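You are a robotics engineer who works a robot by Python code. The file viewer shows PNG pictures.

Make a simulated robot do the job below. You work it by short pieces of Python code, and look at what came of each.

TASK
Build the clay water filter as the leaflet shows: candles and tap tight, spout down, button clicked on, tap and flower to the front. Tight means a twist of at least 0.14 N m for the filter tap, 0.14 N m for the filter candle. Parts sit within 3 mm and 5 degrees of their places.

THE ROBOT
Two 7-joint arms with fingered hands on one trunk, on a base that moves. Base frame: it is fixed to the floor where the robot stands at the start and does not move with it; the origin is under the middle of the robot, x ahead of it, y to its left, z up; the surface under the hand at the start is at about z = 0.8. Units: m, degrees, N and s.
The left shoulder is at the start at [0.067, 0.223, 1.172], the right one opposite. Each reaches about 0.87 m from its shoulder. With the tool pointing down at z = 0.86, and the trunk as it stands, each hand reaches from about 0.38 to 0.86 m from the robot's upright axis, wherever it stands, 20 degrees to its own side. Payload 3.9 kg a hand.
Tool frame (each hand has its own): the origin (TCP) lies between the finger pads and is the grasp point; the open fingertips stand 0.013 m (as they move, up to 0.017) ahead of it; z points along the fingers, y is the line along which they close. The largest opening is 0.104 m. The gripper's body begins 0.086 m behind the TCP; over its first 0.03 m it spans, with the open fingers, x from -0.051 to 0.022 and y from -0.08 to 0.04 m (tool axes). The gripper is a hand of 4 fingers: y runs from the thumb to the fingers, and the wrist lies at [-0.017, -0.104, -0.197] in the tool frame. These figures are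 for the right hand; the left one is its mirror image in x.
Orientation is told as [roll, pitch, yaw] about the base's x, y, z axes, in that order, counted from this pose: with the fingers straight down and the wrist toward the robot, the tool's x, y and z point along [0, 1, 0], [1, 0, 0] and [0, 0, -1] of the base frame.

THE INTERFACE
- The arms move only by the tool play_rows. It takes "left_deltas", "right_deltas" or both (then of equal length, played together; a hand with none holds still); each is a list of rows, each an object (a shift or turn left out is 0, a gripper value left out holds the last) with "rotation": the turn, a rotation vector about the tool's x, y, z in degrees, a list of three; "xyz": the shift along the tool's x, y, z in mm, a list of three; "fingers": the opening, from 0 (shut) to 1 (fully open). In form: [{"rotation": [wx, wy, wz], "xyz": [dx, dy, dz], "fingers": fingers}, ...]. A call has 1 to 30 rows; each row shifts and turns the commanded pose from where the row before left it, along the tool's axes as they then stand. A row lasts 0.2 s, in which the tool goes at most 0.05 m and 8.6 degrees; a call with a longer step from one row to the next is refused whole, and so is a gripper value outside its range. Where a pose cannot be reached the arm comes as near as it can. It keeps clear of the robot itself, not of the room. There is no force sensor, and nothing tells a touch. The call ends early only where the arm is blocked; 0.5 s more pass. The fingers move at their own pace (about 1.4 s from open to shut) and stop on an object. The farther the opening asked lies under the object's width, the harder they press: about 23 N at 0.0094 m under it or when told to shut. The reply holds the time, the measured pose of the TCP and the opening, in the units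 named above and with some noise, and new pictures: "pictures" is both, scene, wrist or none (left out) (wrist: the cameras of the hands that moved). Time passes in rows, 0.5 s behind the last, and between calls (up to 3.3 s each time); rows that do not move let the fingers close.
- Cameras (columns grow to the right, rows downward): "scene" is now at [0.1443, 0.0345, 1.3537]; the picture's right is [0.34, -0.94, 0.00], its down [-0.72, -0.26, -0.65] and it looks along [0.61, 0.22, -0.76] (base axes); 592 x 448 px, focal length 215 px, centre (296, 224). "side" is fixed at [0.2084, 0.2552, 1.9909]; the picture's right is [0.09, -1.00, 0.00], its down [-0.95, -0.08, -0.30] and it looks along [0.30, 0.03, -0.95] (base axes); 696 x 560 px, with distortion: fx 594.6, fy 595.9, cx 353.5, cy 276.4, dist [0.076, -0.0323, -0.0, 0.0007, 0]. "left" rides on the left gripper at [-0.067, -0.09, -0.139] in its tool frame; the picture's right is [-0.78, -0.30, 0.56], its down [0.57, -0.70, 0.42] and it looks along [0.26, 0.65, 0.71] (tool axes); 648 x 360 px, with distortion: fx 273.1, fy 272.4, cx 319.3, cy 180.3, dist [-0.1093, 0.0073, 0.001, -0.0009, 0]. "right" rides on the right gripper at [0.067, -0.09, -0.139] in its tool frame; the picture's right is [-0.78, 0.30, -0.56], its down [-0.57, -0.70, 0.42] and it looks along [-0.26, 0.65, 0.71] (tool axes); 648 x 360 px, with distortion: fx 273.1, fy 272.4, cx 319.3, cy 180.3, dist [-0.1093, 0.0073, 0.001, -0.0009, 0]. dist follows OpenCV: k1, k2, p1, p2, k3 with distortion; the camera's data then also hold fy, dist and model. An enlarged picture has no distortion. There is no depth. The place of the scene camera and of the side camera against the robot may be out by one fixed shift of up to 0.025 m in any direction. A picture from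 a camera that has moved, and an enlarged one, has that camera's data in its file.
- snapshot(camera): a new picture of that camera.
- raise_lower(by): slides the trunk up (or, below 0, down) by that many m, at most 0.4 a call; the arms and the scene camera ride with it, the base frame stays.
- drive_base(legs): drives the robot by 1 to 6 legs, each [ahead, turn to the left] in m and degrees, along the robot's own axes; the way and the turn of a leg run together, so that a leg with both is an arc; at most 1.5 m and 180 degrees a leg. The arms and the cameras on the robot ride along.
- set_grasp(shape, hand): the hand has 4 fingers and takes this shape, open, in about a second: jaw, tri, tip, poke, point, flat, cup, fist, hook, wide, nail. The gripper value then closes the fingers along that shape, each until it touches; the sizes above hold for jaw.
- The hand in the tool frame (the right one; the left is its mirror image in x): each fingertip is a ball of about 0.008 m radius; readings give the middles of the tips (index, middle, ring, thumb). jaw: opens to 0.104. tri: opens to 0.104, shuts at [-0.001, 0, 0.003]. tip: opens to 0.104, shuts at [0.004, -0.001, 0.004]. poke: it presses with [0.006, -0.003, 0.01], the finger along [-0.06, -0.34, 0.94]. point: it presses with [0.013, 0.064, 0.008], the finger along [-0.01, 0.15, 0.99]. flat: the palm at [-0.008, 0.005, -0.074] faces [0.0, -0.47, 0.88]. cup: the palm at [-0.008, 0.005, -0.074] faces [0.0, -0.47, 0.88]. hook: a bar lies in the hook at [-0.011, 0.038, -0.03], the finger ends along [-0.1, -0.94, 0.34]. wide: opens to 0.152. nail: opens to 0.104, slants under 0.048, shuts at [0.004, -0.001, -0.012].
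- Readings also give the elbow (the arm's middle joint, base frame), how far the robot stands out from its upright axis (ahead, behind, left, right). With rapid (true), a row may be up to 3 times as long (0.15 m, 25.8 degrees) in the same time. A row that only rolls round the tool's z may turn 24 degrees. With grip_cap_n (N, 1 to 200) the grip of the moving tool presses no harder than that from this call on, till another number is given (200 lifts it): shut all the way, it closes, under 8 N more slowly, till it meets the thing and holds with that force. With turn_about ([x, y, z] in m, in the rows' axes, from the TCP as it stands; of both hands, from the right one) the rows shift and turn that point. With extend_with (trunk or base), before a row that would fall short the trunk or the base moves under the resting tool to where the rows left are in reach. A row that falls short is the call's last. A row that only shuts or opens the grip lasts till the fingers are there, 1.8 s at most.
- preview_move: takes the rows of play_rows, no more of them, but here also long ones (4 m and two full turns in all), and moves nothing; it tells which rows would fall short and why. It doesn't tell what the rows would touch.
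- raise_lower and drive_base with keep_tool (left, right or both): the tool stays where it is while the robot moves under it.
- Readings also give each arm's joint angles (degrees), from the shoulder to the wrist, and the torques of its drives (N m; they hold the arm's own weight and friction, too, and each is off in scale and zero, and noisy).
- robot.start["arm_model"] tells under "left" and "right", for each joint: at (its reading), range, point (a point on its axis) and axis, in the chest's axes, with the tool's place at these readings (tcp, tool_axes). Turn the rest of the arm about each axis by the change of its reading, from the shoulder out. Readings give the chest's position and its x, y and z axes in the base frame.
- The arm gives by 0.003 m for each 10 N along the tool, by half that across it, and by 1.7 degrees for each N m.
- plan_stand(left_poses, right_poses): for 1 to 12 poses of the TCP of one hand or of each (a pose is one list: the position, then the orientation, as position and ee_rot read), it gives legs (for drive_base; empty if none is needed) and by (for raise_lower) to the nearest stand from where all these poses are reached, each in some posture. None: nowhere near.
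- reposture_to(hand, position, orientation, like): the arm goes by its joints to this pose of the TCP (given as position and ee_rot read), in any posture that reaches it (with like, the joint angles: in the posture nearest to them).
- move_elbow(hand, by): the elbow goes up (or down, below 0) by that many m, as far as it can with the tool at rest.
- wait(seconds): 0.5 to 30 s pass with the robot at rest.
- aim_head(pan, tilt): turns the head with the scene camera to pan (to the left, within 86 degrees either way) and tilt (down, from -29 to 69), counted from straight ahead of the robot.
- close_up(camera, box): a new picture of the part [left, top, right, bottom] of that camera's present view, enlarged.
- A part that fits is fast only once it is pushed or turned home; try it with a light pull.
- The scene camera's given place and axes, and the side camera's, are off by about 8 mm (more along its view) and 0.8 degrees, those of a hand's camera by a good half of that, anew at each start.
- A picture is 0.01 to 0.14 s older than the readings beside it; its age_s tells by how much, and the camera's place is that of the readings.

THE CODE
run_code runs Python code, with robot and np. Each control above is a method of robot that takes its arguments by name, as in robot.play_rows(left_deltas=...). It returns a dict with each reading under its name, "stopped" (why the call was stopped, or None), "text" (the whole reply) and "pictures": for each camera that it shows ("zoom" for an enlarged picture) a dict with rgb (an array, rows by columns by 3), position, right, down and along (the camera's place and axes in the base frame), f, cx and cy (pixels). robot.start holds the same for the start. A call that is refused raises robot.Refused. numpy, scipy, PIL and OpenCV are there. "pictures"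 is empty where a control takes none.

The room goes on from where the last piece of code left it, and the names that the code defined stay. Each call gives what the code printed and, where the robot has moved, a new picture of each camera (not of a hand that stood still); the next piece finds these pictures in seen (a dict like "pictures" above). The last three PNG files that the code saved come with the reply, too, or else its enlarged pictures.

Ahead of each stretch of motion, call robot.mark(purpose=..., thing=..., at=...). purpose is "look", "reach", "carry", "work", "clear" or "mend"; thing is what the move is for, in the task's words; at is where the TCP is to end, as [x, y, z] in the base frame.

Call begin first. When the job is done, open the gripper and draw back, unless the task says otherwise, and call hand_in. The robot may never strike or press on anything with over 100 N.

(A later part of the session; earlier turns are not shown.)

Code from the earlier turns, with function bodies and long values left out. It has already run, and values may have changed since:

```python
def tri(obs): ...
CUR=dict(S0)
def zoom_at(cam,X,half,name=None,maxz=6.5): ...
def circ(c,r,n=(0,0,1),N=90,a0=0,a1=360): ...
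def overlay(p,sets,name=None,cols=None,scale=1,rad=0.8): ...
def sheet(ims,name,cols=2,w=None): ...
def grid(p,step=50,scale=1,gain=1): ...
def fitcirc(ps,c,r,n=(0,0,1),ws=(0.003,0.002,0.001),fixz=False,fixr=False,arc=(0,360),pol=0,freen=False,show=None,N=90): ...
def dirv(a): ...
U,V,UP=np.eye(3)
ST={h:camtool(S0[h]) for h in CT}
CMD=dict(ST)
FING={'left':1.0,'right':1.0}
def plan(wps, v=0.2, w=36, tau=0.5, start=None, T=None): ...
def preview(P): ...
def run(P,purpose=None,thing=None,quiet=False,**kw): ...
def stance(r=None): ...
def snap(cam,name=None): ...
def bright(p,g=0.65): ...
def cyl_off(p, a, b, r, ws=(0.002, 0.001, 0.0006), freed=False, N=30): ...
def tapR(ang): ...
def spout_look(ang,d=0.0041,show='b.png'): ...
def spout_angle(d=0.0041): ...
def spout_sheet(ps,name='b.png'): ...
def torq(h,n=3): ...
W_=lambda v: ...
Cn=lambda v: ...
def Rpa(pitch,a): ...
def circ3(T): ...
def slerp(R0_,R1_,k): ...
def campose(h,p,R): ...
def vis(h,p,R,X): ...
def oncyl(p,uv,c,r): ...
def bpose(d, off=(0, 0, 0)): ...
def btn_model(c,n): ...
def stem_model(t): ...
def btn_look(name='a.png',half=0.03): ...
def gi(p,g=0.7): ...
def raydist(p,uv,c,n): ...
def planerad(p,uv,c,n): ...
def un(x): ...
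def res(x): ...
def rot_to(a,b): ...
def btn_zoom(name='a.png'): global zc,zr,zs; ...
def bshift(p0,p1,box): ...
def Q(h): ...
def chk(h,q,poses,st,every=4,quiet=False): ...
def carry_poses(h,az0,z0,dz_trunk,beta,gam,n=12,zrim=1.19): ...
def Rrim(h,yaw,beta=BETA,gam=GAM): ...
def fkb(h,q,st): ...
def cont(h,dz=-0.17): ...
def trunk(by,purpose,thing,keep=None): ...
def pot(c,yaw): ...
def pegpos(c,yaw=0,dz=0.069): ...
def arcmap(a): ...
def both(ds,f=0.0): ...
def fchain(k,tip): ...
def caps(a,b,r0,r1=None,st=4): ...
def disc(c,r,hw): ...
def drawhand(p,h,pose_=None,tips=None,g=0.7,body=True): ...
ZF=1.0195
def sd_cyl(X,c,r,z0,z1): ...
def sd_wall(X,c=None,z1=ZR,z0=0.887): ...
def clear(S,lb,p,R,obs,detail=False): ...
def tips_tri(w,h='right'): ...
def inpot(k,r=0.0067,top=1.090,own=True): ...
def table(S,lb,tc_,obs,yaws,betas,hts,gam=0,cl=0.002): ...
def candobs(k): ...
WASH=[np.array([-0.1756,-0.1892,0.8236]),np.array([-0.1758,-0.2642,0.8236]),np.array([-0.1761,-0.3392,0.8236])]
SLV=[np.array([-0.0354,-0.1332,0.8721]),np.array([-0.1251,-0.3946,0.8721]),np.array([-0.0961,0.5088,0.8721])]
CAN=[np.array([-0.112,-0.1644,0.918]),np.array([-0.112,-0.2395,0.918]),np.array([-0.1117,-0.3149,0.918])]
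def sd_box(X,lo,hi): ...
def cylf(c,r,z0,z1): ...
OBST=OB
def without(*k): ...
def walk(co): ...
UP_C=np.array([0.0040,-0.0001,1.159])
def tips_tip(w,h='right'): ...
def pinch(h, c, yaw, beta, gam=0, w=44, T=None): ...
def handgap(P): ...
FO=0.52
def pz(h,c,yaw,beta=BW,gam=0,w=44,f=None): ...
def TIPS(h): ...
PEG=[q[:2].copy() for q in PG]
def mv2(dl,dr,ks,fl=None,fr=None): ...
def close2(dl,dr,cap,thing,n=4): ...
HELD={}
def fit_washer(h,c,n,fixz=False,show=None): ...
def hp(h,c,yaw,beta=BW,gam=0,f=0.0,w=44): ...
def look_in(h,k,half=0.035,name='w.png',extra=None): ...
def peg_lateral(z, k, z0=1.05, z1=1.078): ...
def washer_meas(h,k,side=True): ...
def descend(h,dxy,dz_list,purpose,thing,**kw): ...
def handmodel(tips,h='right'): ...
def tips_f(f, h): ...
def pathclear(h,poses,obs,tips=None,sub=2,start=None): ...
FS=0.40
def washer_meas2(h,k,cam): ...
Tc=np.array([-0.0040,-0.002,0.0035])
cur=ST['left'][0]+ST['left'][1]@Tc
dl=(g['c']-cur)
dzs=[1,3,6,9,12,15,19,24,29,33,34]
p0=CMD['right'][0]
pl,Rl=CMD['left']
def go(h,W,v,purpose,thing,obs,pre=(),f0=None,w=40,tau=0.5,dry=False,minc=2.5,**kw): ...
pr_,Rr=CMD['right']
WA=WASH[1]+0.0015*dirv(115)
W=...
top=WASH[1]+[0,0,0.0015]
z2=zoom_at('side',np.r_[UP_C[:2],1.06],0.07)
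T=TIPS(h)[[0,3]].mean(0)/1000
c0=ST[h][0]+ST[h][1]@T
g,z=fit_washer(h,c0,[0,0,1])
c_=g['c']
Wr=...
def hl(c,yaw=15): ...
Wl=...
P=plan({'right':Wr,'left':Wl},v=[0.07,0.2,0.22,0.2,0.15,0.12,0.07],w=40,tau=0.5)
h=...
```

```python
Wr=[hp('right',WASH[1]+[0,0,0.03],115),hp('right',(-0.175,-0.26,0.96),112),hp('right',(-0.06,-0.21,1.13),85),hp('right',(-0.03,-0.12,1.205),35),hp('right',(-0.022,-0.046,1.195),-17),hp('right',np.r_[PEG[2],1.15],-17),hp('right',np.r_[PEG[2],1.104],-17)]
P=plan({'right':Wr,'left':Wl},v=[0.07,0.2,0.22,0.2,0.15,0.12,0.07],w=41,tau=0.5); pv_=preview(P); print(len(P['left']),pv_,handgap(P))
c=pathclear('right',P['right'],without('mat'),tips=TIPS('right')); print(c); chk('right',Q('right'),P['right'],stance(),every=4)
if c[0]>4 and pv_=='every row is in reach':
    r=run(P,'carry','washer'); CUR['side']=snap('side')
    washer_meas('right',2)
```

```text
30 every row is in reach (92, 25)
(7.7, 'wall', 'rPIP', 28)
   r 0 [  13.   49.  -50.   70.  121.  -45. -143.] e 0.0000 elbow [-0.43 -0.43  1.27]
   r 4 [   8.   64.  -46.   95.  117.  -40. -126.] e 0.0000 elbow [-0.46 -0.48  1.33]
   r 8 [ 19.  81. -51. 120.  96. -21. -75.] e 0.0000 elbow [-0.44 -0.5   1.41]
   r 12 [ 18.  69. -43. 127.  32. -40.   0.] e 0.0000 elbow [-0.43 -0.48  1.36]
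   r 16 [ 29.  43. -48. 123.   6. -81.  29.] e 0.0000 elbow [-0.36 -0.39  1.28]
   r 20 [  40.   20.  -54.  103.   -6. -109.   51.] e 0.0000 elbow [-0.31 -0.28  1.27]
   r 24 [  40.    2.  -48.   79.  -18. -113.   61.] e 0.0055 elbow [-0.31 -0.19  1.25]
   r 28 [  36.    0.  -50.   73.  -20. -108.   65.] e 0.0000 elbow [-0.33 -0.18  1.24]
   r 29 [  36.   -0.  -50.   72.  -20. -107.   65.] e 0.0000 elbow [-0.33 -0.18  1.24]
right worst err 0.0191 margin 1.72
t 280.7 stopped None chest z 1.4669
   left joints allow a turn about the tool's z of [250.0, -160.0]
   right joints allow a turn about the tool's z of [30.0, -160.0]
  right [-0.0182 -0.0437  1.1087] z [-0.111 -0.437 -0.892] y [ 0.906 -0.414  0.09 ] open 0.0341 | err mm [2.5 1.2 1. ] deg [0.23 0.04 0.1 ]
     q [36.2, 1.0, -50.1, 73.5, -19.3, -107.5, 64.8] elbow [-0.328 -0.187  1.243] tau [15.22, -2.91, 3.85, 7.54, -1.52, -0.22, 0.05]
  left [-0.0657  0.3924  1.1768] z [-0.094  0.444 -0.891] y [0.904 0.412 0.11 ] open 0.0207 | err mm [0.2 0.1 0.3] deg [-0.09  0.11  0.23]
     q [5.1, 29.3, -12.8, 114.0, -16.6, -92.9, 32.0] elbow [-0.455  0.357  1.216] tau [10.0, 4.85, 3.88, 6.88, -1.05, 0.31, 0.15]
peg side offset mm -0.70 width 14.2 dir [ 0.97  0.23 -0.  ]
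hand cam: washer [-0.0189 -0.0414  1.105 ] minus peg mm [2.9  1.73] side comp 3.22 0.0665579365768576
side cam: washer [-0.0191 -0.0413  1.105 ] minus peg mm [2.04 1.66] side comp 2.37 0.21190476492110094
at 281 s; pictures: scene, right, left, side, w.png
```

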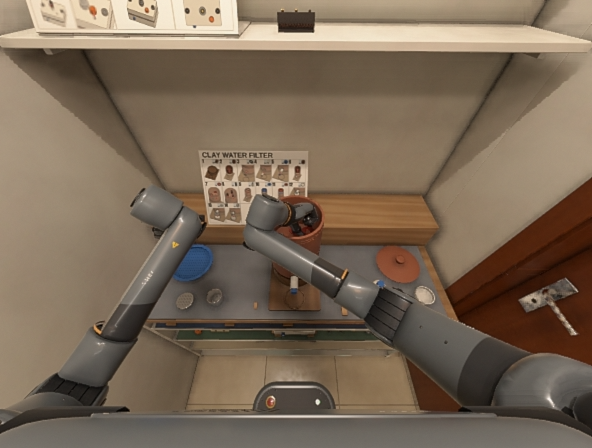

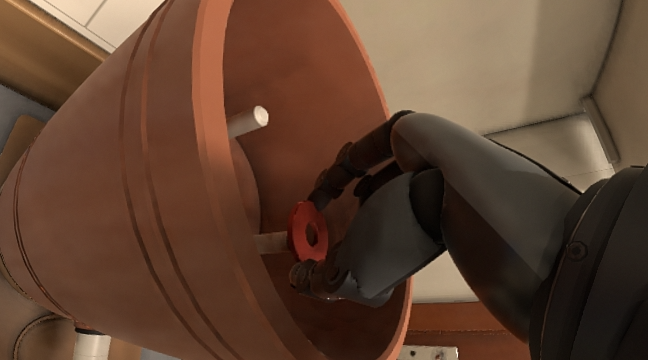

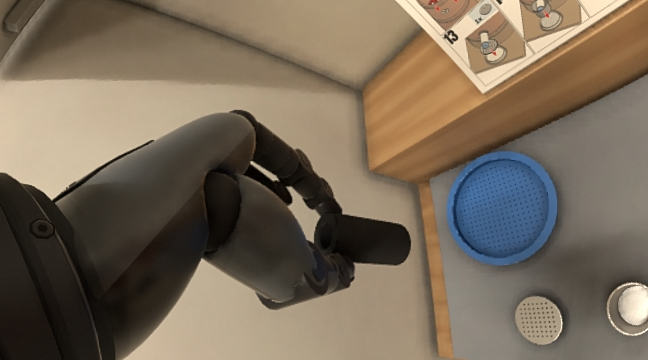

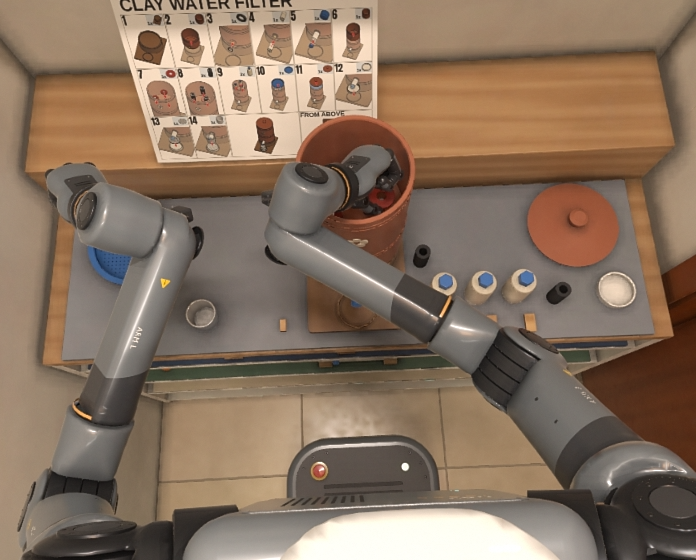

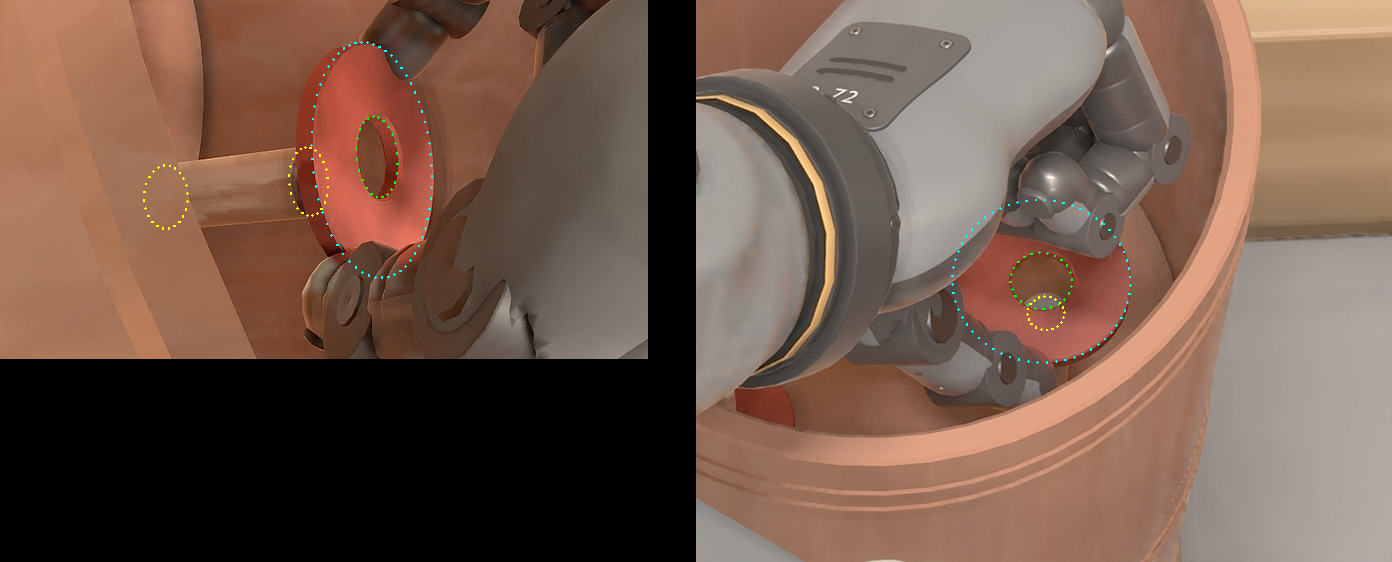

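```python
r=descend('right',(-2.2,-1.4),[1,3,6,9,12,15,19,24,29,32],'carry','washer')
CUR['side']=snap('side'); c_=ST['right'][0]+ST['right'][1]@HELD['right'][0]
def fit_sleeve(h,show=None):
    # pose of the held sleeve from the hand's own camera
    pp,R=ST[h]; c_=pp+R@HELD[h][0]; n_=R@HELD[h][1]; z=zoom_at(h,c_-n_*0.028,0.04)
    return z,c_,n_
z,cs,ns=fit_sleeve('left')
sheet([overlay(bright(zoom_at('side',c_,0.04),0.6),[circ(c_,0.022,N=60)]),overlay(bright(z,0.5),[circ(cs,0.015,ns,40),circ(cs,0.008,ns,24),circ(cs-ns*0.06,0.015,ns,40)])],'w.png')
```

```text
clearance (5.5, 'wall', 'rPIP', 1)
t 283.0 stopped None chest z 1.4669
   right joints allow a turn about the tool's z of [30.0, -150.0]
  right [-0.0216 -0.0443  1.0775] z [-0.113 -0.44  -0.891] y [ 0.906 -0.415  0.09 ] open 0.0341 | err mm [1.3 2.  1.8] deg [0.07 0.1  0.05]
     q [34.5, 0.5, -51.4, 69.9, -19.8, -103.9, 67.5] elbow [-0.335 -0.184  1.235] tau [15.32, -3.64, 2.65, 7.35, -1.51, -0.32, 0.15]
   tips [[8.5, 22.6, 4.8], [-11.4, -2.9, -53.0], [-29.6, -5.5, -60.7], [0.4, -29.9, 3.0]]
at 283 s; pictures: scene, right, side, w.png
```

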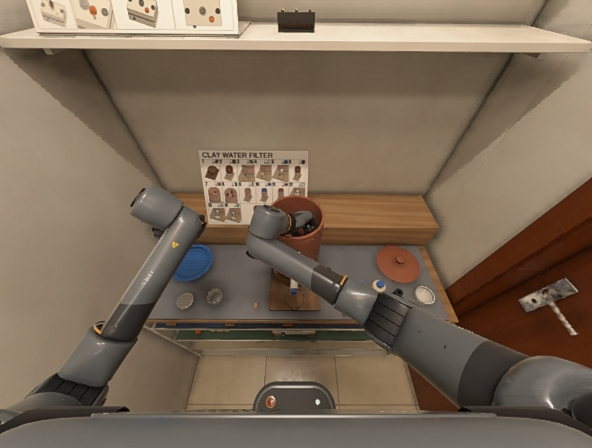

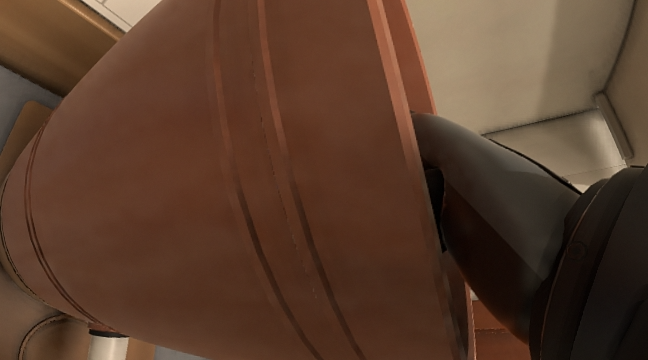

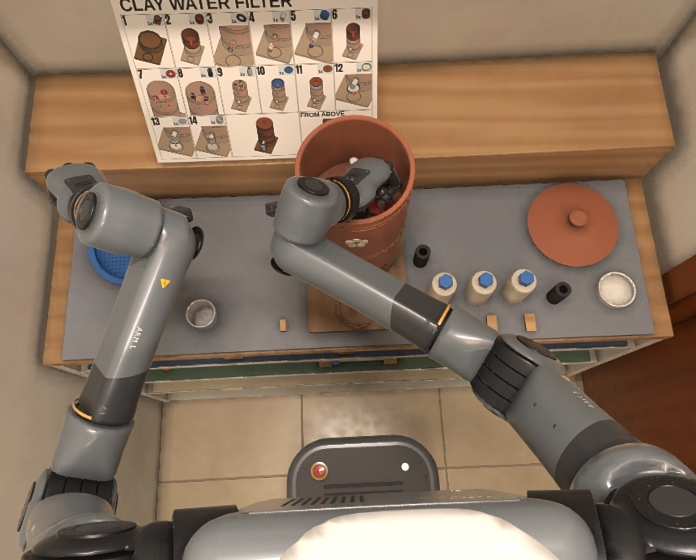

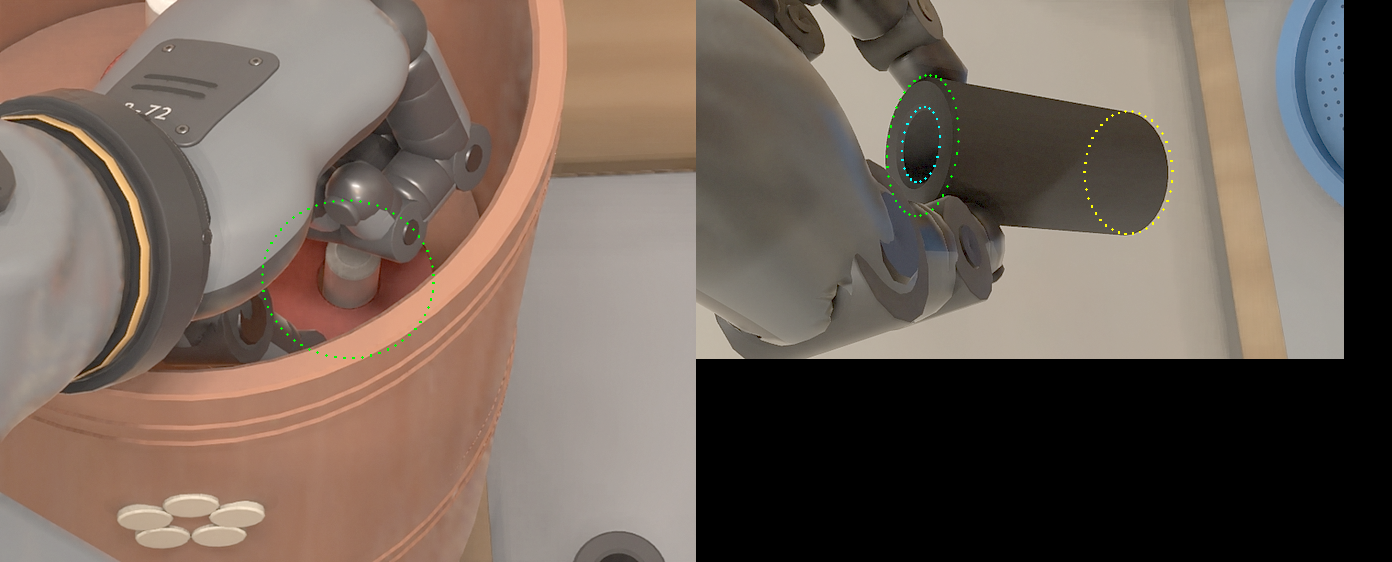

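```python
S,lb=handmodel(tips_f(0.38,'right'))
for j in (0,1):
    print(j,[(y,min(clear(S,lb,*pinch('right',SLV[j]+[0,0,dz-0.0065],y,27,0,30),without('s%d'%j),True) for dz in (0,0.02,0.05,0.1))) for y in range(-20,190,15)])
```

```text
0 [(-20, (np.float64(-39.6), 'wall', 'wrist')), (-5, (np.float64(-12.9), 'wall', 'palm')), (10, (np.float64(-13.3), 'wall', 'iMCP')), (25, (np.float64(-14.2), 'wall', 'iMCP')), (40, (np.float64(-9.8), 'wall', 'iMCP')), (55, (np.float64(-7.3), 'wall', 'iPIP')), (70, (np.float64(-4.7), 'wall', 'iPIP')), (85, (np.float64(1.0), 'wall', 'iPIP')), (100, (np.float64(8.4), 'wall', 'iDIP')), (115, (np.float64(14.8), 'wall', 'rPIP')), (130, (np.float64(13.0), 'wall', 'rPIP')), (145, (np.float64(14.1), 'wall', 'rPIP')), (160, (np.float64(10.9), 'c0', 'iPIP')), (175, (np.float64(4.3), 'c0', 'iPIP'))]
1 [(-20, (np.float64(20.1), 'h2', 'thenar')), (-5, (np.float64(25.6), 'h2', 'palm')), (10, (np.float64(20.6), 'h2', 'iMCP')), (25, (np.float64(15.3), 'h2', 'i1')), (40, (np.float64(8.1), 'c2', 'iPIP')), (55, (np.float64(2.3), 'c2', 'iPIP')), (70, (np.float64(5.4), 'c2', 'iPIP')), (85, (np.float64(11.8), 'c2', 'iPIP')), (100, (np.float64(19.0), 'c2', 'iDIP')), (115, (np.float64(25.7), 'c2', 'iDIP')), (130, (np.float64(30.3), 'c2', 'rPIP')), (145, (np.float64(29.1), 'c2', 'rPIP')), (160, (np.float64(30.8), 'c2', 'rPIP')), (175, (np.float64(34.4), 'c2', 'rPIP'))]
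at 283 s; pictures: none, as the robot has not moved
```

```python
pr_,Rr=CMD['right']; SG2=SLV[1]-[0,0,0.0065]+0.002*dirv(-5)
Wr=[(pr_+[0,0,0.06],Rr,0.43),pz('right',(-0.024,-0.045,1.195),-8,f=0.43),pz('right',(-0.06,-0.17,1.2),0,w=30,f=FS),pz('right',(-0.10,-0.32,1.11),-3,w=30,f=FS),pz('right',SG2+[0,0.005,0.12],-5,w=30,f=FS),pz('right',SG2+[0,0,0.035],-5,w=30,f=FS),pz('right',SG2,-5,w=30,f=FS)]
Wl=[(*CMD['left'],0.0),hl((-0.063,0.375,1.2),13),hl((-0.05,0.28,1.235),6),hl((-0.028,0.12,1.242),-3),hl(np.r_[PEG[1]+[0,0.002],1.236],-3),hl(np.r_[PEG[1],1.19],10),hl(np.r_[PEG[1],1.162],15)]
FING['right']=0.43; PA=plan({'left':Wl,'right':Wr},v=[0.1,0.15,0.2,0.22,0.2,0.12,0.06],w=40,tau=0.5); FING['right']=0.0
P={'left':[(*CMD['left'],0.0)]*2+PA['left'],'right':[(pr_,Rr,0.43)]*2+PA['right']}
def heldclear(h,poses,L,r_,obs):
    best=(999,)
    for i,q in enumerate(poses):
        c_=q[0]+q[1]@HELD[h][0]; n_=q[1]@HELD[h][1]; X=np.vstack([circ(c_-n_*d,r_,n_,24) for d in np.linspace(0,L,5)])
        for nm,fn in obs.items():
            d=fn(X).min()*1000
            if d<best[0]: best=(round(float(d),1),nm,i)
    return best
pv_=preview(P); print(len(P['left']),pv_,handgap(P),heldclear('left',P['left'],0.06,0.015,{'wall':sd_wall}))
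cs_=[pathclear(h,P[h],without('s1'),tips=TIPS(h)) for h in P]; print(cs_)
for h in P: chk(h,Q(h),P[h],stance(),every=5)
```

```text
28 every row is in reach (110, 7) (17.8, 'wall', 19)
[(17.6, 'wall', 'ttip', 26), (4.8, 'wall', 'rPIP', 0)]
   l 0 [  5.  29. -12. 114. -16. -92.  31.] e 0.0000 elbow [-0.46  0.35  1.22]
   l 5 [  5.  28. -12. 114. -17. -92.  30.] e 0.0000 elbow [-0.46  0.35  1.21]
   l 10 [  13.   23.  -19.  117.  -20. -101.   26.] e 0.0000 elbow [-0.42  0.32  1.21]
   l 15 [  26.    9.  -34.  107.  -27. -106.   28.] e 0.0000 elbow [-0.36  0.24  1.22]
   l 20 [  32.   -2.  -39.   91.  -32. -107.   37.] e 0.0000 elbow [-0.34  0.17  1.23]
   l 25 [  32.   -7.  -38.   78.  -37. -107.   50.] e 0.0000 elbow [-0.35  0.15  1.23]
   l 27 [  32.   -8.  -37.   76.  -37. -107.   51.] e 0.0000 elbow [-0.35  0.15  1.23]
left worst err 0.0000 margin 7.59
   r 0 [  35.   -0.  -51.   69.  -20. -104.   68.] e 0.0000 elbow [-0.34 -0.18  1.24]
   r 5 [  36.    0.  -48.   76.  -22. -109.   62.] e 0.0000 elbow [-0.33 -0.18  1.24]
   r 10 [  25.   15.  -42.  108.  -23. -109.   40.] e 0.0000 elbow [-0.37 -0.27  1.22]
   r 15 [ -2.  33. -28. 119. -21. -86.  39.] e 0.0000 elbow [-0.5  -0.37  1.22]
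   r 20 [-11.  35. -26.  98. -27. -60.  54.] e 0.0000 elbow [-0.55 -0.38  1.22]
   r 25 [ -7.  30. -30.  77. -36. -49.  66.] e 0.0000 elbow [-0.53 -0.36  1.21]
   r 27 [ -6.  29. -30.  74. -37. -48.  67.] e 0.0000 elbow [-0.52 -0.35  1.21]
right worst err 0.0000 margin 2.88
at 283 s; pictures: scene, side
```

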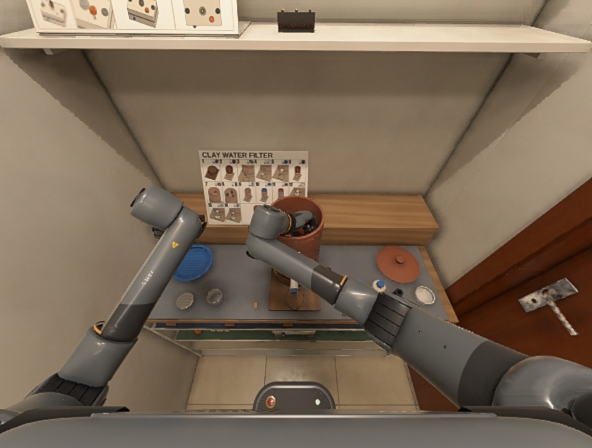

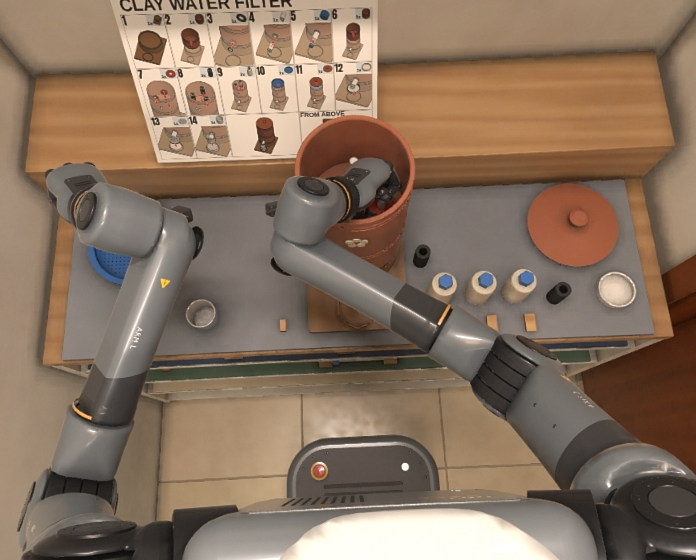

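```python
r=run(P,'carry','sleeve'); CUR['side']=snap('side')
def sleeve_meas(h,k,L=0.06,r_=0.015,others=('side',),name='w.png',half=0.05):
    pp,R=ST[h]; c_=pp+R@HELD[h][0]; n_=R@HELD[h][1]; b_=c_-n_*L; print('model bottom minus peg mm',((b_-np.r_[PEG[k],1.09])*1000).round(1),'tilt',np.degrees(n_[:2]).round(1)); ims=[]; ps_=[]
    for cm in (h,)+others:
        z=zoom_at(cm,b_+[0,0,0.005],half,maxz=9); ps_.append(z)
        ims.append(overlay(bright(z,0.55),[np.vstack([circ(c_,r_,n_,40),circ(b_,r_,n_,40),circ(c_,0.008,n_,24)]),np.vstack([circ(np.r_[PEG[k],zz],0.007,N=24) for zz in (1.088,1.06)]+[circ(np.r_[q,ZF+0.004],0.022,N=50) for q in PEG])]))
    sheet(ims,name); return ps_,c_,n_,b_
ps_,c_,n_,b_=sleeve_meas('left',1,others=('side','scene'))
o,s=peg_lateral(ps_[0],1,1.05,1.08); print(cyl_off(ps_[0],b_+n_*0.003,b_+n_*0.04,0.015,freed=True)[:2])
```

```text
t 289.9 stopped None chest z 1.4677
   left joints allow a turn about the tool's z of [170.0, -20.0]
   right joints allow a turn about the tool's z of [110.0, -170.0]
  left [-0.019   0.0453  1.1607] z [-0.089  0.44  -0.893] y [0.906 0.409 0.111] open 0.0192 | err mm [ 0.7 -0.6  0.3] deg [-0.34 -0.11 -0.03]
     q [36.5, -0.2, -45.9, 79.0, -24.1, -111.5, 58.6] elbow [-0.326  0.184  1.244] tau [14.38, -3.28, 2.63, 6.94, -1.05, 0.0, 0.21]
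  right [-0.125  -0.3962  0.8708] z [-0.016 -0.455 -0.89 ] y [ 0.961 -0.253  0.112] open 0.0414 | err mm [-0.8  0.6  0.5] deg [-0.02  0.01 -0.47]
     q [-3.9, 34.7, -37.2, 75.4, -33.5, -50.7, 72.5] elbow [-0.511 -0.374  1.219] tau [7.11, 5.09, 4.04, 6.31, -1.08, -0.45, 0.07]
model bottom minus peg mm [ 0.8 -0.9 12.3] tilt [-0.1  0.3]
peg side offset mm 0.95 width 14.3 dir [-0.97  0.26  0.  ]
(array([ 0.9656, -0.2599,  0.0032]), array([-0.9197, -0.1861]))
at 290 s; pictures: scene, right, left, side, w.png
```

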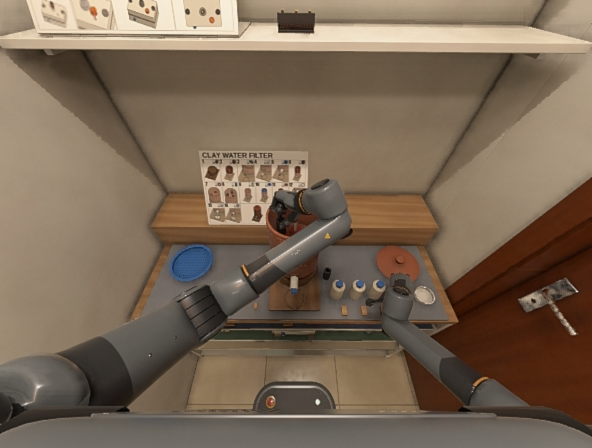

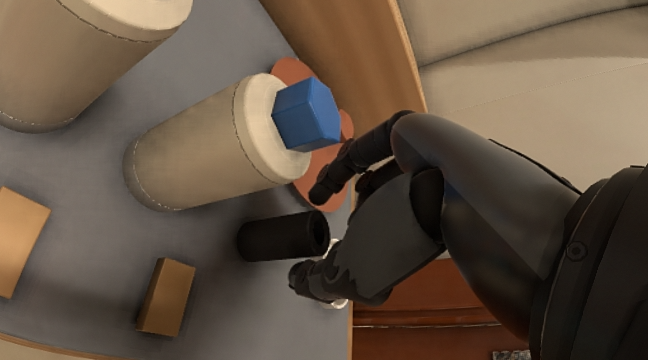

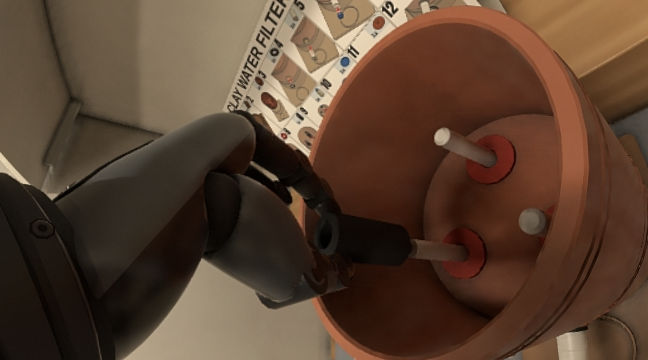

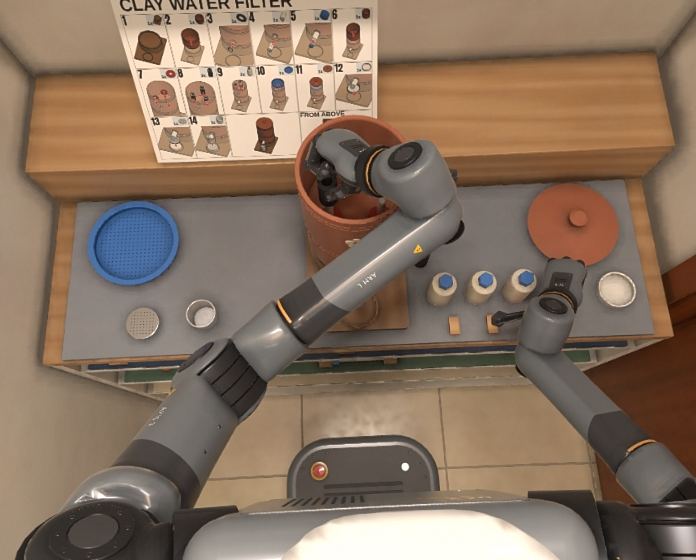

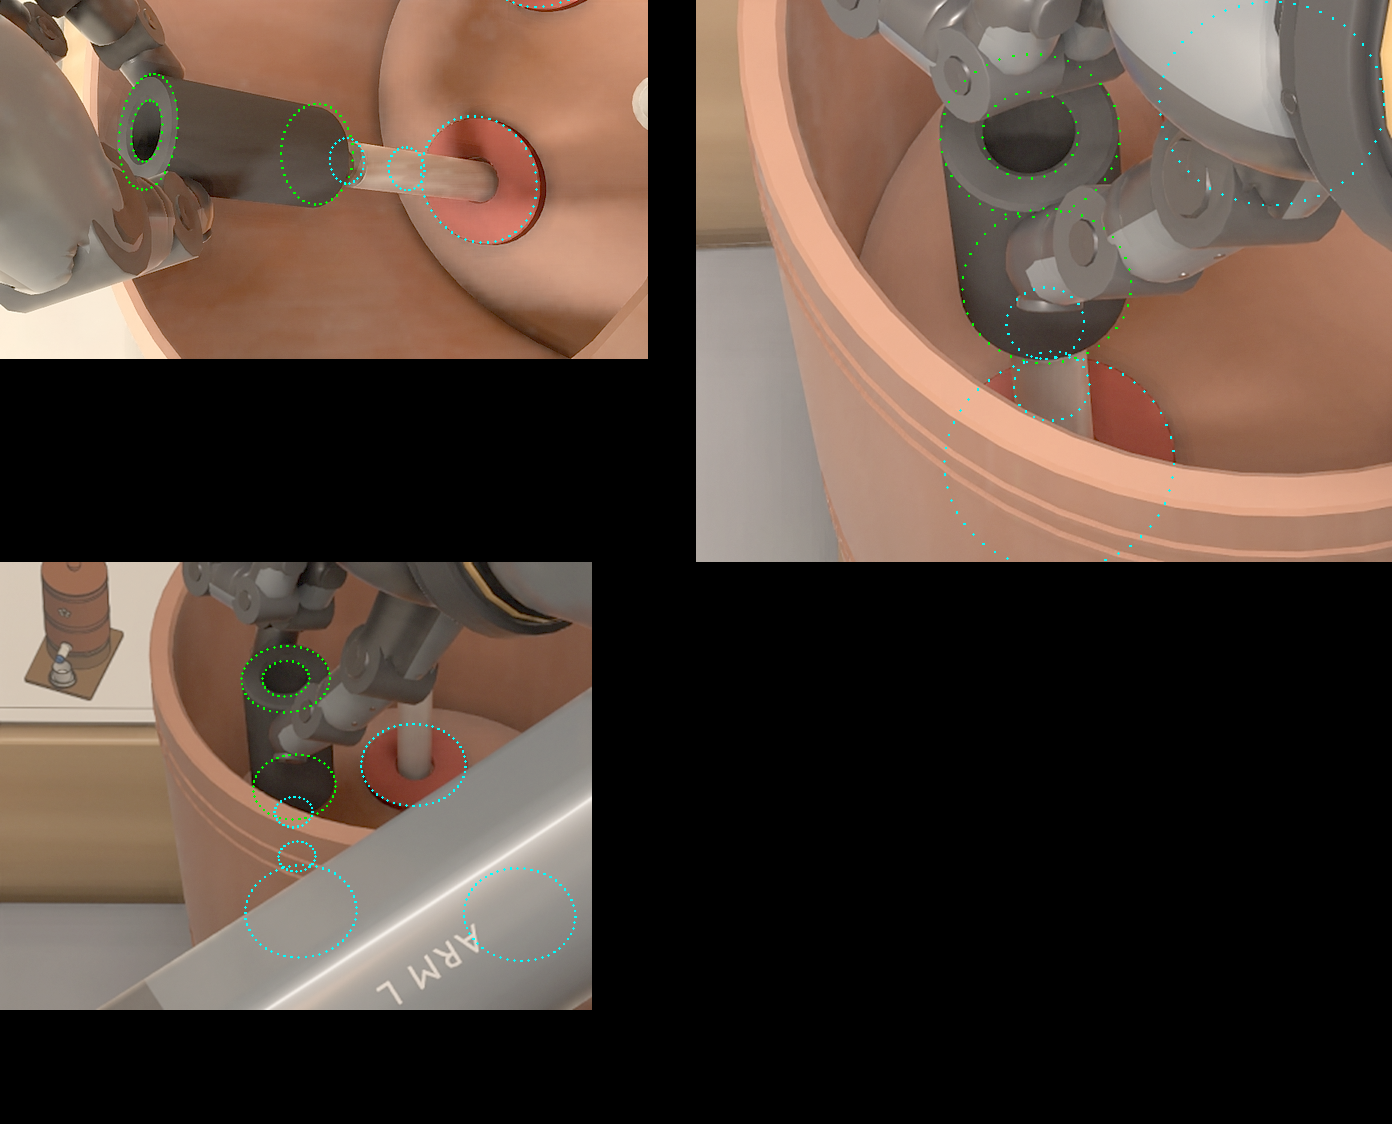

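```python
z3=zoom_at('left',np.r_[PEG[2],1.03],0.035)
zc2=zoom_at('right',CAN[2]-[0,0,0.01],0.025); zc3=zoom_at('right',CAN[2]-[0,0,0.055],0.055); zs2=zoom_at('side',CAN[2]-[0,0,0.01],0.025,maxz=10)
sheet([overlay(bright(z3,0.6),[circ(np.r_[PEG[2],ZF+0.004],0.022,N=60),circ(np.r_[PEG[2],1.09],0.0046,N=20)]),grid(zc2,50,1,1.4),grid(zc3,50,1,1.4),grid(zs2,50,1,1.2)],'w.png')
```

```text
at 290 s; pictures: w.png
```

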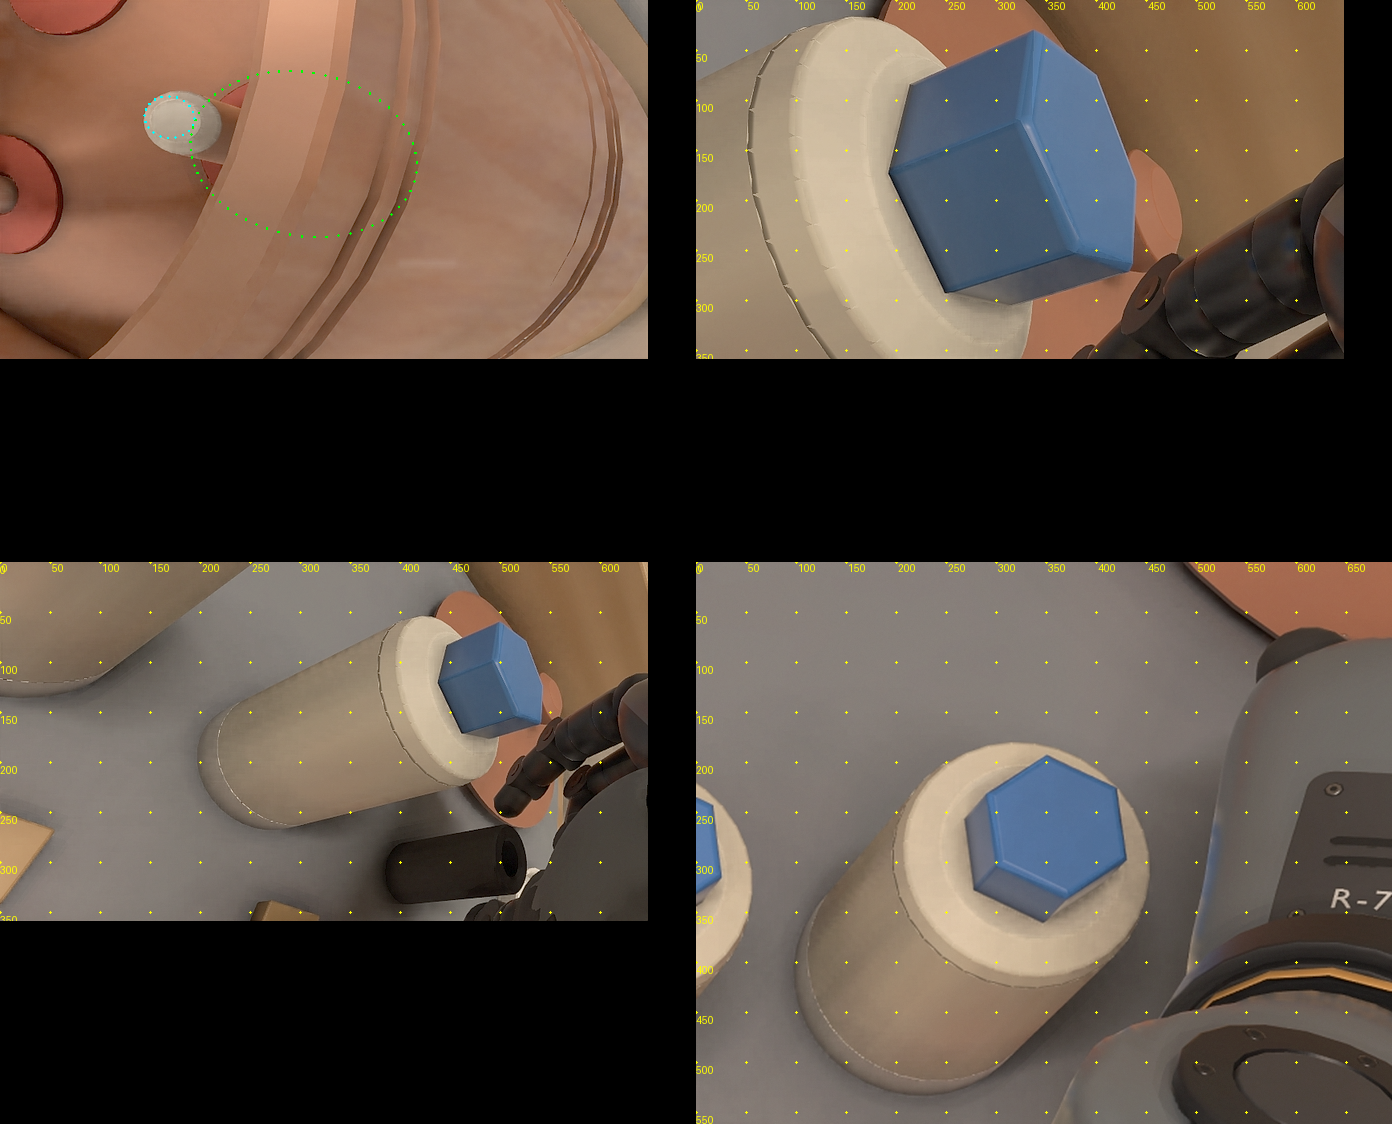

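```python
prs=[((327,120),(302,303)),((380,252),(371,336)),((340,32),(291,232)),((400,76),(351,194)),((439,180),(420,227)),((436,268),(430,297)),((193,173),(278,327)),((250,291),(347,359)),((214,86),(269,258))]
X=np.array([tri([(zc2,a),(zs2,b)])[0] for a,b in prs]); cc=X[:6].mean(0); print(cc); print(np.c_[np.hypot(*(X-cc)[:,:2].T)*1000,np.degrees(np.arctan2((X-cc)[:,1],(X-cc)[:,0])),X[:,2]].round(4))
z=zoom_at('right',SLV[1]-[0,0,0.02],0.04); g=fitcirc([z],SLV[1],0.015,ws=(0.002,0.001,0.0006),fixz=True,fixr=True); print('sleeve top',g['c'],g['med'])
Tc=np.array([0.0035,-0.002,0.0035]); cur=ST['right'][0]+ST['right'][1]@Tc; dr=(g['c']-cur); dr[2]=-0.0003; print('right shift',dr*1000); dr[:2]=np.clip(dr[:2],-0.003,0.003)
dzs=[1.5,4.5,8,11.5,15,19,25,33,42,51,60,67,73,76.5,78.3]
p0=CMD['left'][0]; pr_,Rr=CMD['right']
P={'left':[(p0+np.r_[np.array([-0.8,0.3])*min(1,(i+1)/2),-dz]*0.001,CMD['left'][1],0.0) for i,dz in enumerate(dzs)],
   'right':[(pr_+dr*min(1,(i+1)/2),Rr,0.40 if i<4 else 0.0) for i in range(len(dzs))]}
print(pathclear('left',P['left'],{'wall':sd_wall},tips=TIPS('left')))
r=run(P,'carry','sleeve',grip_cap_n=7); print(TIPS('right').round(1).tolist())
HELD['right']=(ST['right'][1].T@(g['c']-ST['right'][0]),ST['right'][1].T@UP); print(HELD['right'])
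CUR['side']=snap('side'); c_=ST['left'][0]+ST['left'][1]@HELD['left'][0]; print('sleeve top by hand',c_)
z,cs,ns=fit_sleeve('right')
sheet([overlay(bright(zoom_at('side',c_,0.03,maxz=9),0.5),[circ(np.r_[PEG[1],ZF+0.064],0.015,N=40),circ(np.r_[PEG[1],1.09],0.0046,N=20)]),overlay(bright(z,0.5),[circ(cs,0.015,ns,40),circ(cs,0.008,ns,24),circ(cs-ns*0.06,0.015,ns,40)])],'w.png')
```

```text
[-0.1122 -0.315   0.9186]
[[  13.6098  119.6629    0.9185]
 [  13.7258 -179.838     0.9184]
 [  13.7127   59.3872    0.9184]
 [  13.5887   -0.8836    0.9188]
 [  13.4916  -59.8205    0.9188]
 [  13.5928 -120.4623    0.9189]
 [  13.5337  118.9326    0.9022]
 [  13.4512 -179.8861    0.9024]
 [  13.7171   59.154     0.9022]]
sleeve top [-0.1253 -0.395   0.8721] 0.14224071463254515
right shift [ 0.7047 -0.6368 -0.3   ]
(6.6, 'wall', 'rPIP', 9)
t 293.3 stopped None chest z 1.4677
   left joints allow a turn about the tool's z of [150.0, -30.0]
   right joints allow a turn about the tool's z of [100.0, -170.0]
  left [-0.0192  0.0456  1.084 ] z [-0.087  0.441 -0.893] y [0.906 0.407 0.113] open 0.0192 | err mm [ 1.3 -0.5  1.8] deg [-0.32 -0.19 -0.13]
     q [32.4, -1.0, -48.8, 70.3, -24.8, -102.7, 65.6] elbow [-0.343  0.181  1.232] tau [12.89, -3.7, 2.01, 7.13, -1.14, -0.04, 0.18]
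  right [-0.1225 -0.3964  0.8712] z [-0.015 -0.455 -0.89 ] y [ 0.961 -0.252  0.113] open 0.0210 | err mm [0.9 1.  1.2] deg [-0.06 -0.02 -0.39]
     q [-3.7, 34.7, -37.2, 75.2, -33.5, -50.5, 72.5] elbow [-0.513 -0.37   1.218] tau [8.36, 5.61, 4.66, 5.79, -0.99, -0.48, 0.03]
[[7.9, 18.0, 4.1], [-10.9, -2.1, -56.6], [-29.8, -5.2, -64.5], [0.8, -21.6, 3.9]]
(array([ 0.0001, -0.0029, -0.0014]), array([-0.4415,  0.1126, -0.8902]))
sleeve top by hand [-0.0193  0.0433  1.0855]
at 293 s; pictures: scene, right, left, side, w.png
```

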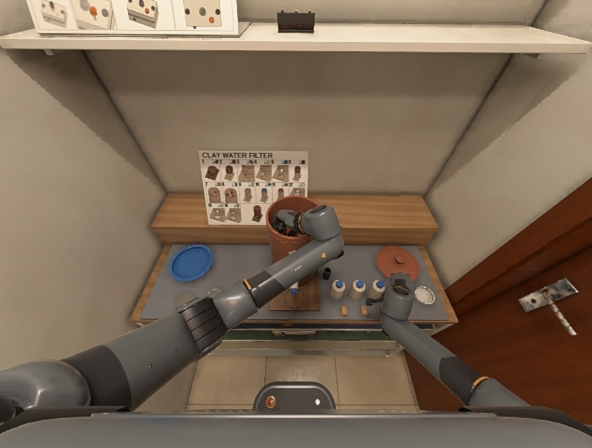

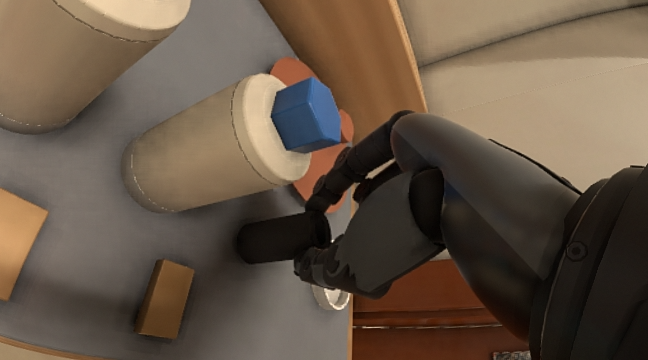

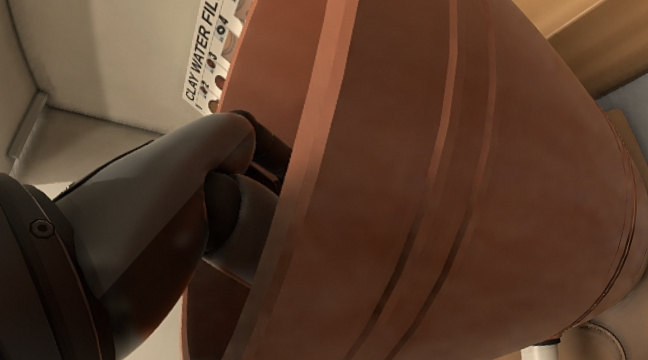

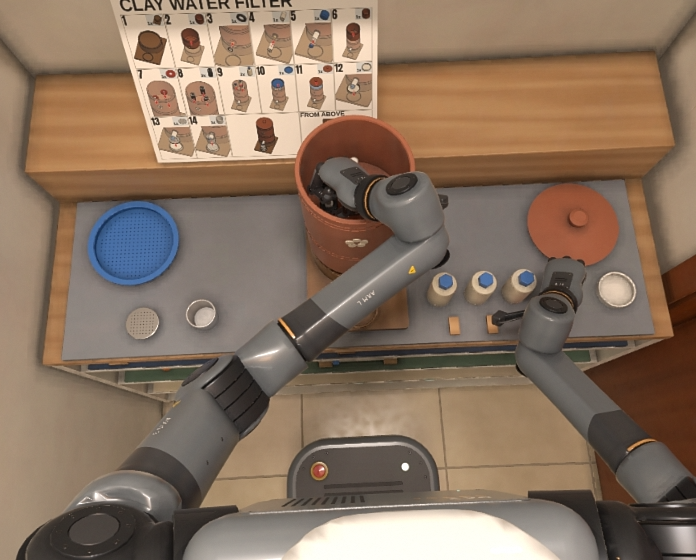

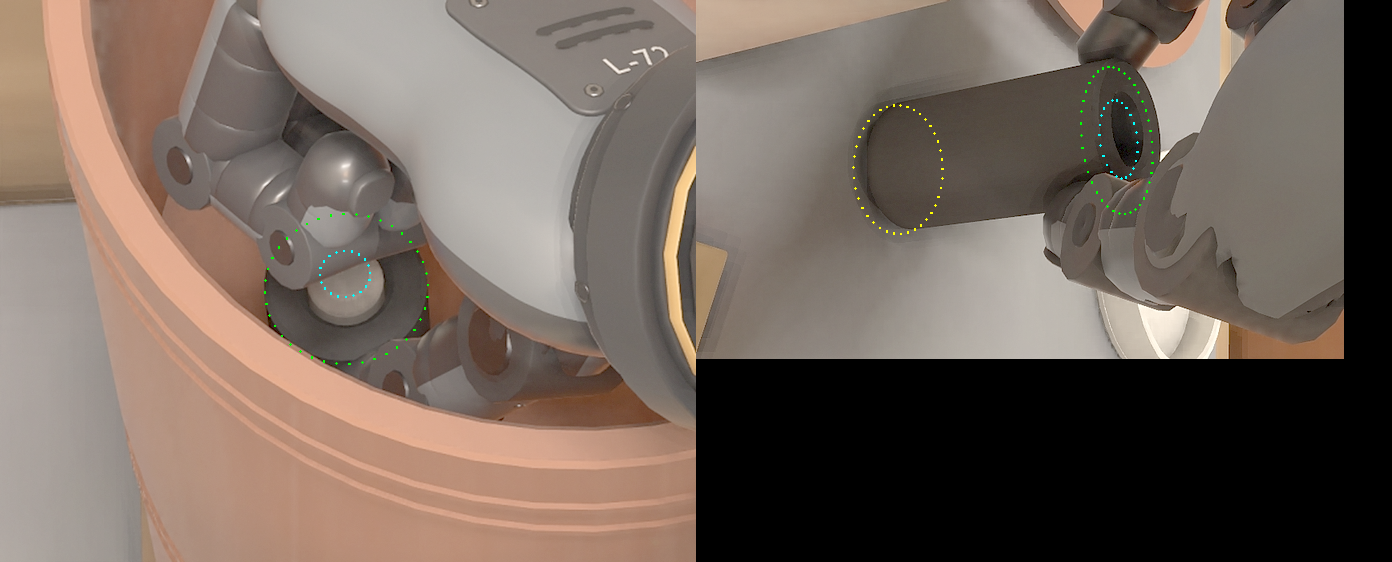

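```python
for j in range(3): CAN[j][2]=0.9186
CAN[2][:2]=(-0.1120,-0.3150)
pl,Rl=CMD['left']; FC=0.33
def hr(c,yaw): return hp('right',c,yaw,w=30)
Wl=[(pl+[0,0,0.055],Rl,FC),pz('left',(-0.022,0.046,1.195),6,w=30,f=FC),pz('left',(-0.09,0.14,1.195),-10,w=30,f=FC),pz('left',(-0.16,0.17,1.14),-25,w=30,f=FC),pz('left',(-0.20,0.17,1.08),-38,w=30,f=FC),pz('left',(-0.215,0.165,1.055),-43,w=30,f=FC),pz('left',(-0.22,0.163,1.045),-45,w=30,f=FC)]
Wr=[hr(SLV[1]+[0,0,0.05],-5),hr((-0.115,-0.375,1.03),-4),hr((-0.07,-0.29,1.19),0),hr((-0.032,-0.13,1.243),3),hr(np.r_[PEG[2]-[0,0.002],1.237],3),hr(np.r_[PEG[2],1.19],-10),hr(np.r_[PEG[2],1.162],-15)]
FING['left']=FC; PA=plan({'right':Wr,'left':Wl},v=[0.09,0.2,0.22,0.22,0.18,0.12,0.06],w=40,tau=0.5); FING['left']=0.0
P={'right':[(*CMD['right'],0.0)]*2+PA['right'],'left':[(pl-[0,0,0.0007],Rl,0.0),(pl-[0,0,0.0007],Rl,FC)]+PA['left']}
OBST.pop('s1',None)
pv_=preview(P); print(len(P['left']),pv_,handgap(P),heldclear('right',P['right'],0.06,0.015,without('mat')))
cs_=[pathclear(h,P[h],OBST,tips=TIPS(h)) for h in P]; print(cs_)
for h in P: chk(h,Q(h),P[h],stance(),every=5,quiet=True)
P['left'].insert(2,P['left'][1]); P['right'].insert(0,P['right'][0])
if pv_=='every row is in reach' and min(c[0] for c in cs_)>3:
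    r=run(P,'carry','sleeve'); CUR['side']=snap('side')
    ps_,c_,n_,b_=sleeve_meas('right',2,others=('side','scene'))
    o,s=peg_lateral(ps_[0],2,1.05,1.08); print(cyl_off(ps_[0],b_+n_*0.003,b_+n_*0.04,0.015,freed=True)[:2])
```

```text
26 every row is in reach (127, 11) (14.7, 'wall', 19)
[(19.4, 'wall', 'ttip', 24), (5.4, 'wall', 'rPIP', 1)]
right worst err 0.0000 margin 2.51
left worst err 0.0000 margin 5.32
t 300.0 stopped None chest z 1.4673
   left joints allow a turn about the tool's z of [110.0, -110.0]
   right joints allow a turn about the tool's z of [20.0, -170.0]
  right [-0.0186 -0.0453  1.1628] z [-0.089 -0.446 -0.891] y [ 0.907 -0.406  0.113] open 0.0209 | err mm [ 0.1 -0.4  1.6] deg [-0.   -0.05  0.19]
     q [39.9, 3.6, -50.4, 80.2, -16.7, -113.6, 62.6] elbow [-0.311 -0.192  1.253] tau [16.37, -2.43, 4.31, 7.6, -1.58, -0.32, 0.03]
  left [-0.219   0.1652  1.0513] z [ 0.342  0.305 -0.889] y [ 0.81  -0.575  0.114] open 0.0324 | err mm [0.2 0.1 1.6] deg [ 0.08 -0.2   0.35]
     q [-16.9, 54.2, -51.9, 130.5, -34.0, -51.8, 40.0] elbow [-0.574  0.443  1.283] tau [2.75, 3.52, 2.36, 7.96, -0.85, 0.17, 0.13]
model bottom minus peg mm [ 0.1 -0.4 13.6] tilt [-0.  -0.1]
peg side offset mm -2.00 width 14.2 dir [ 0.97  0.25 -0.  ]
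(array([-0.9675, -0.2529, -0.001 ]), array([-0.6845, -1.585 ]))
at 300 s; pictures: scene, right, left, side, w.png
```

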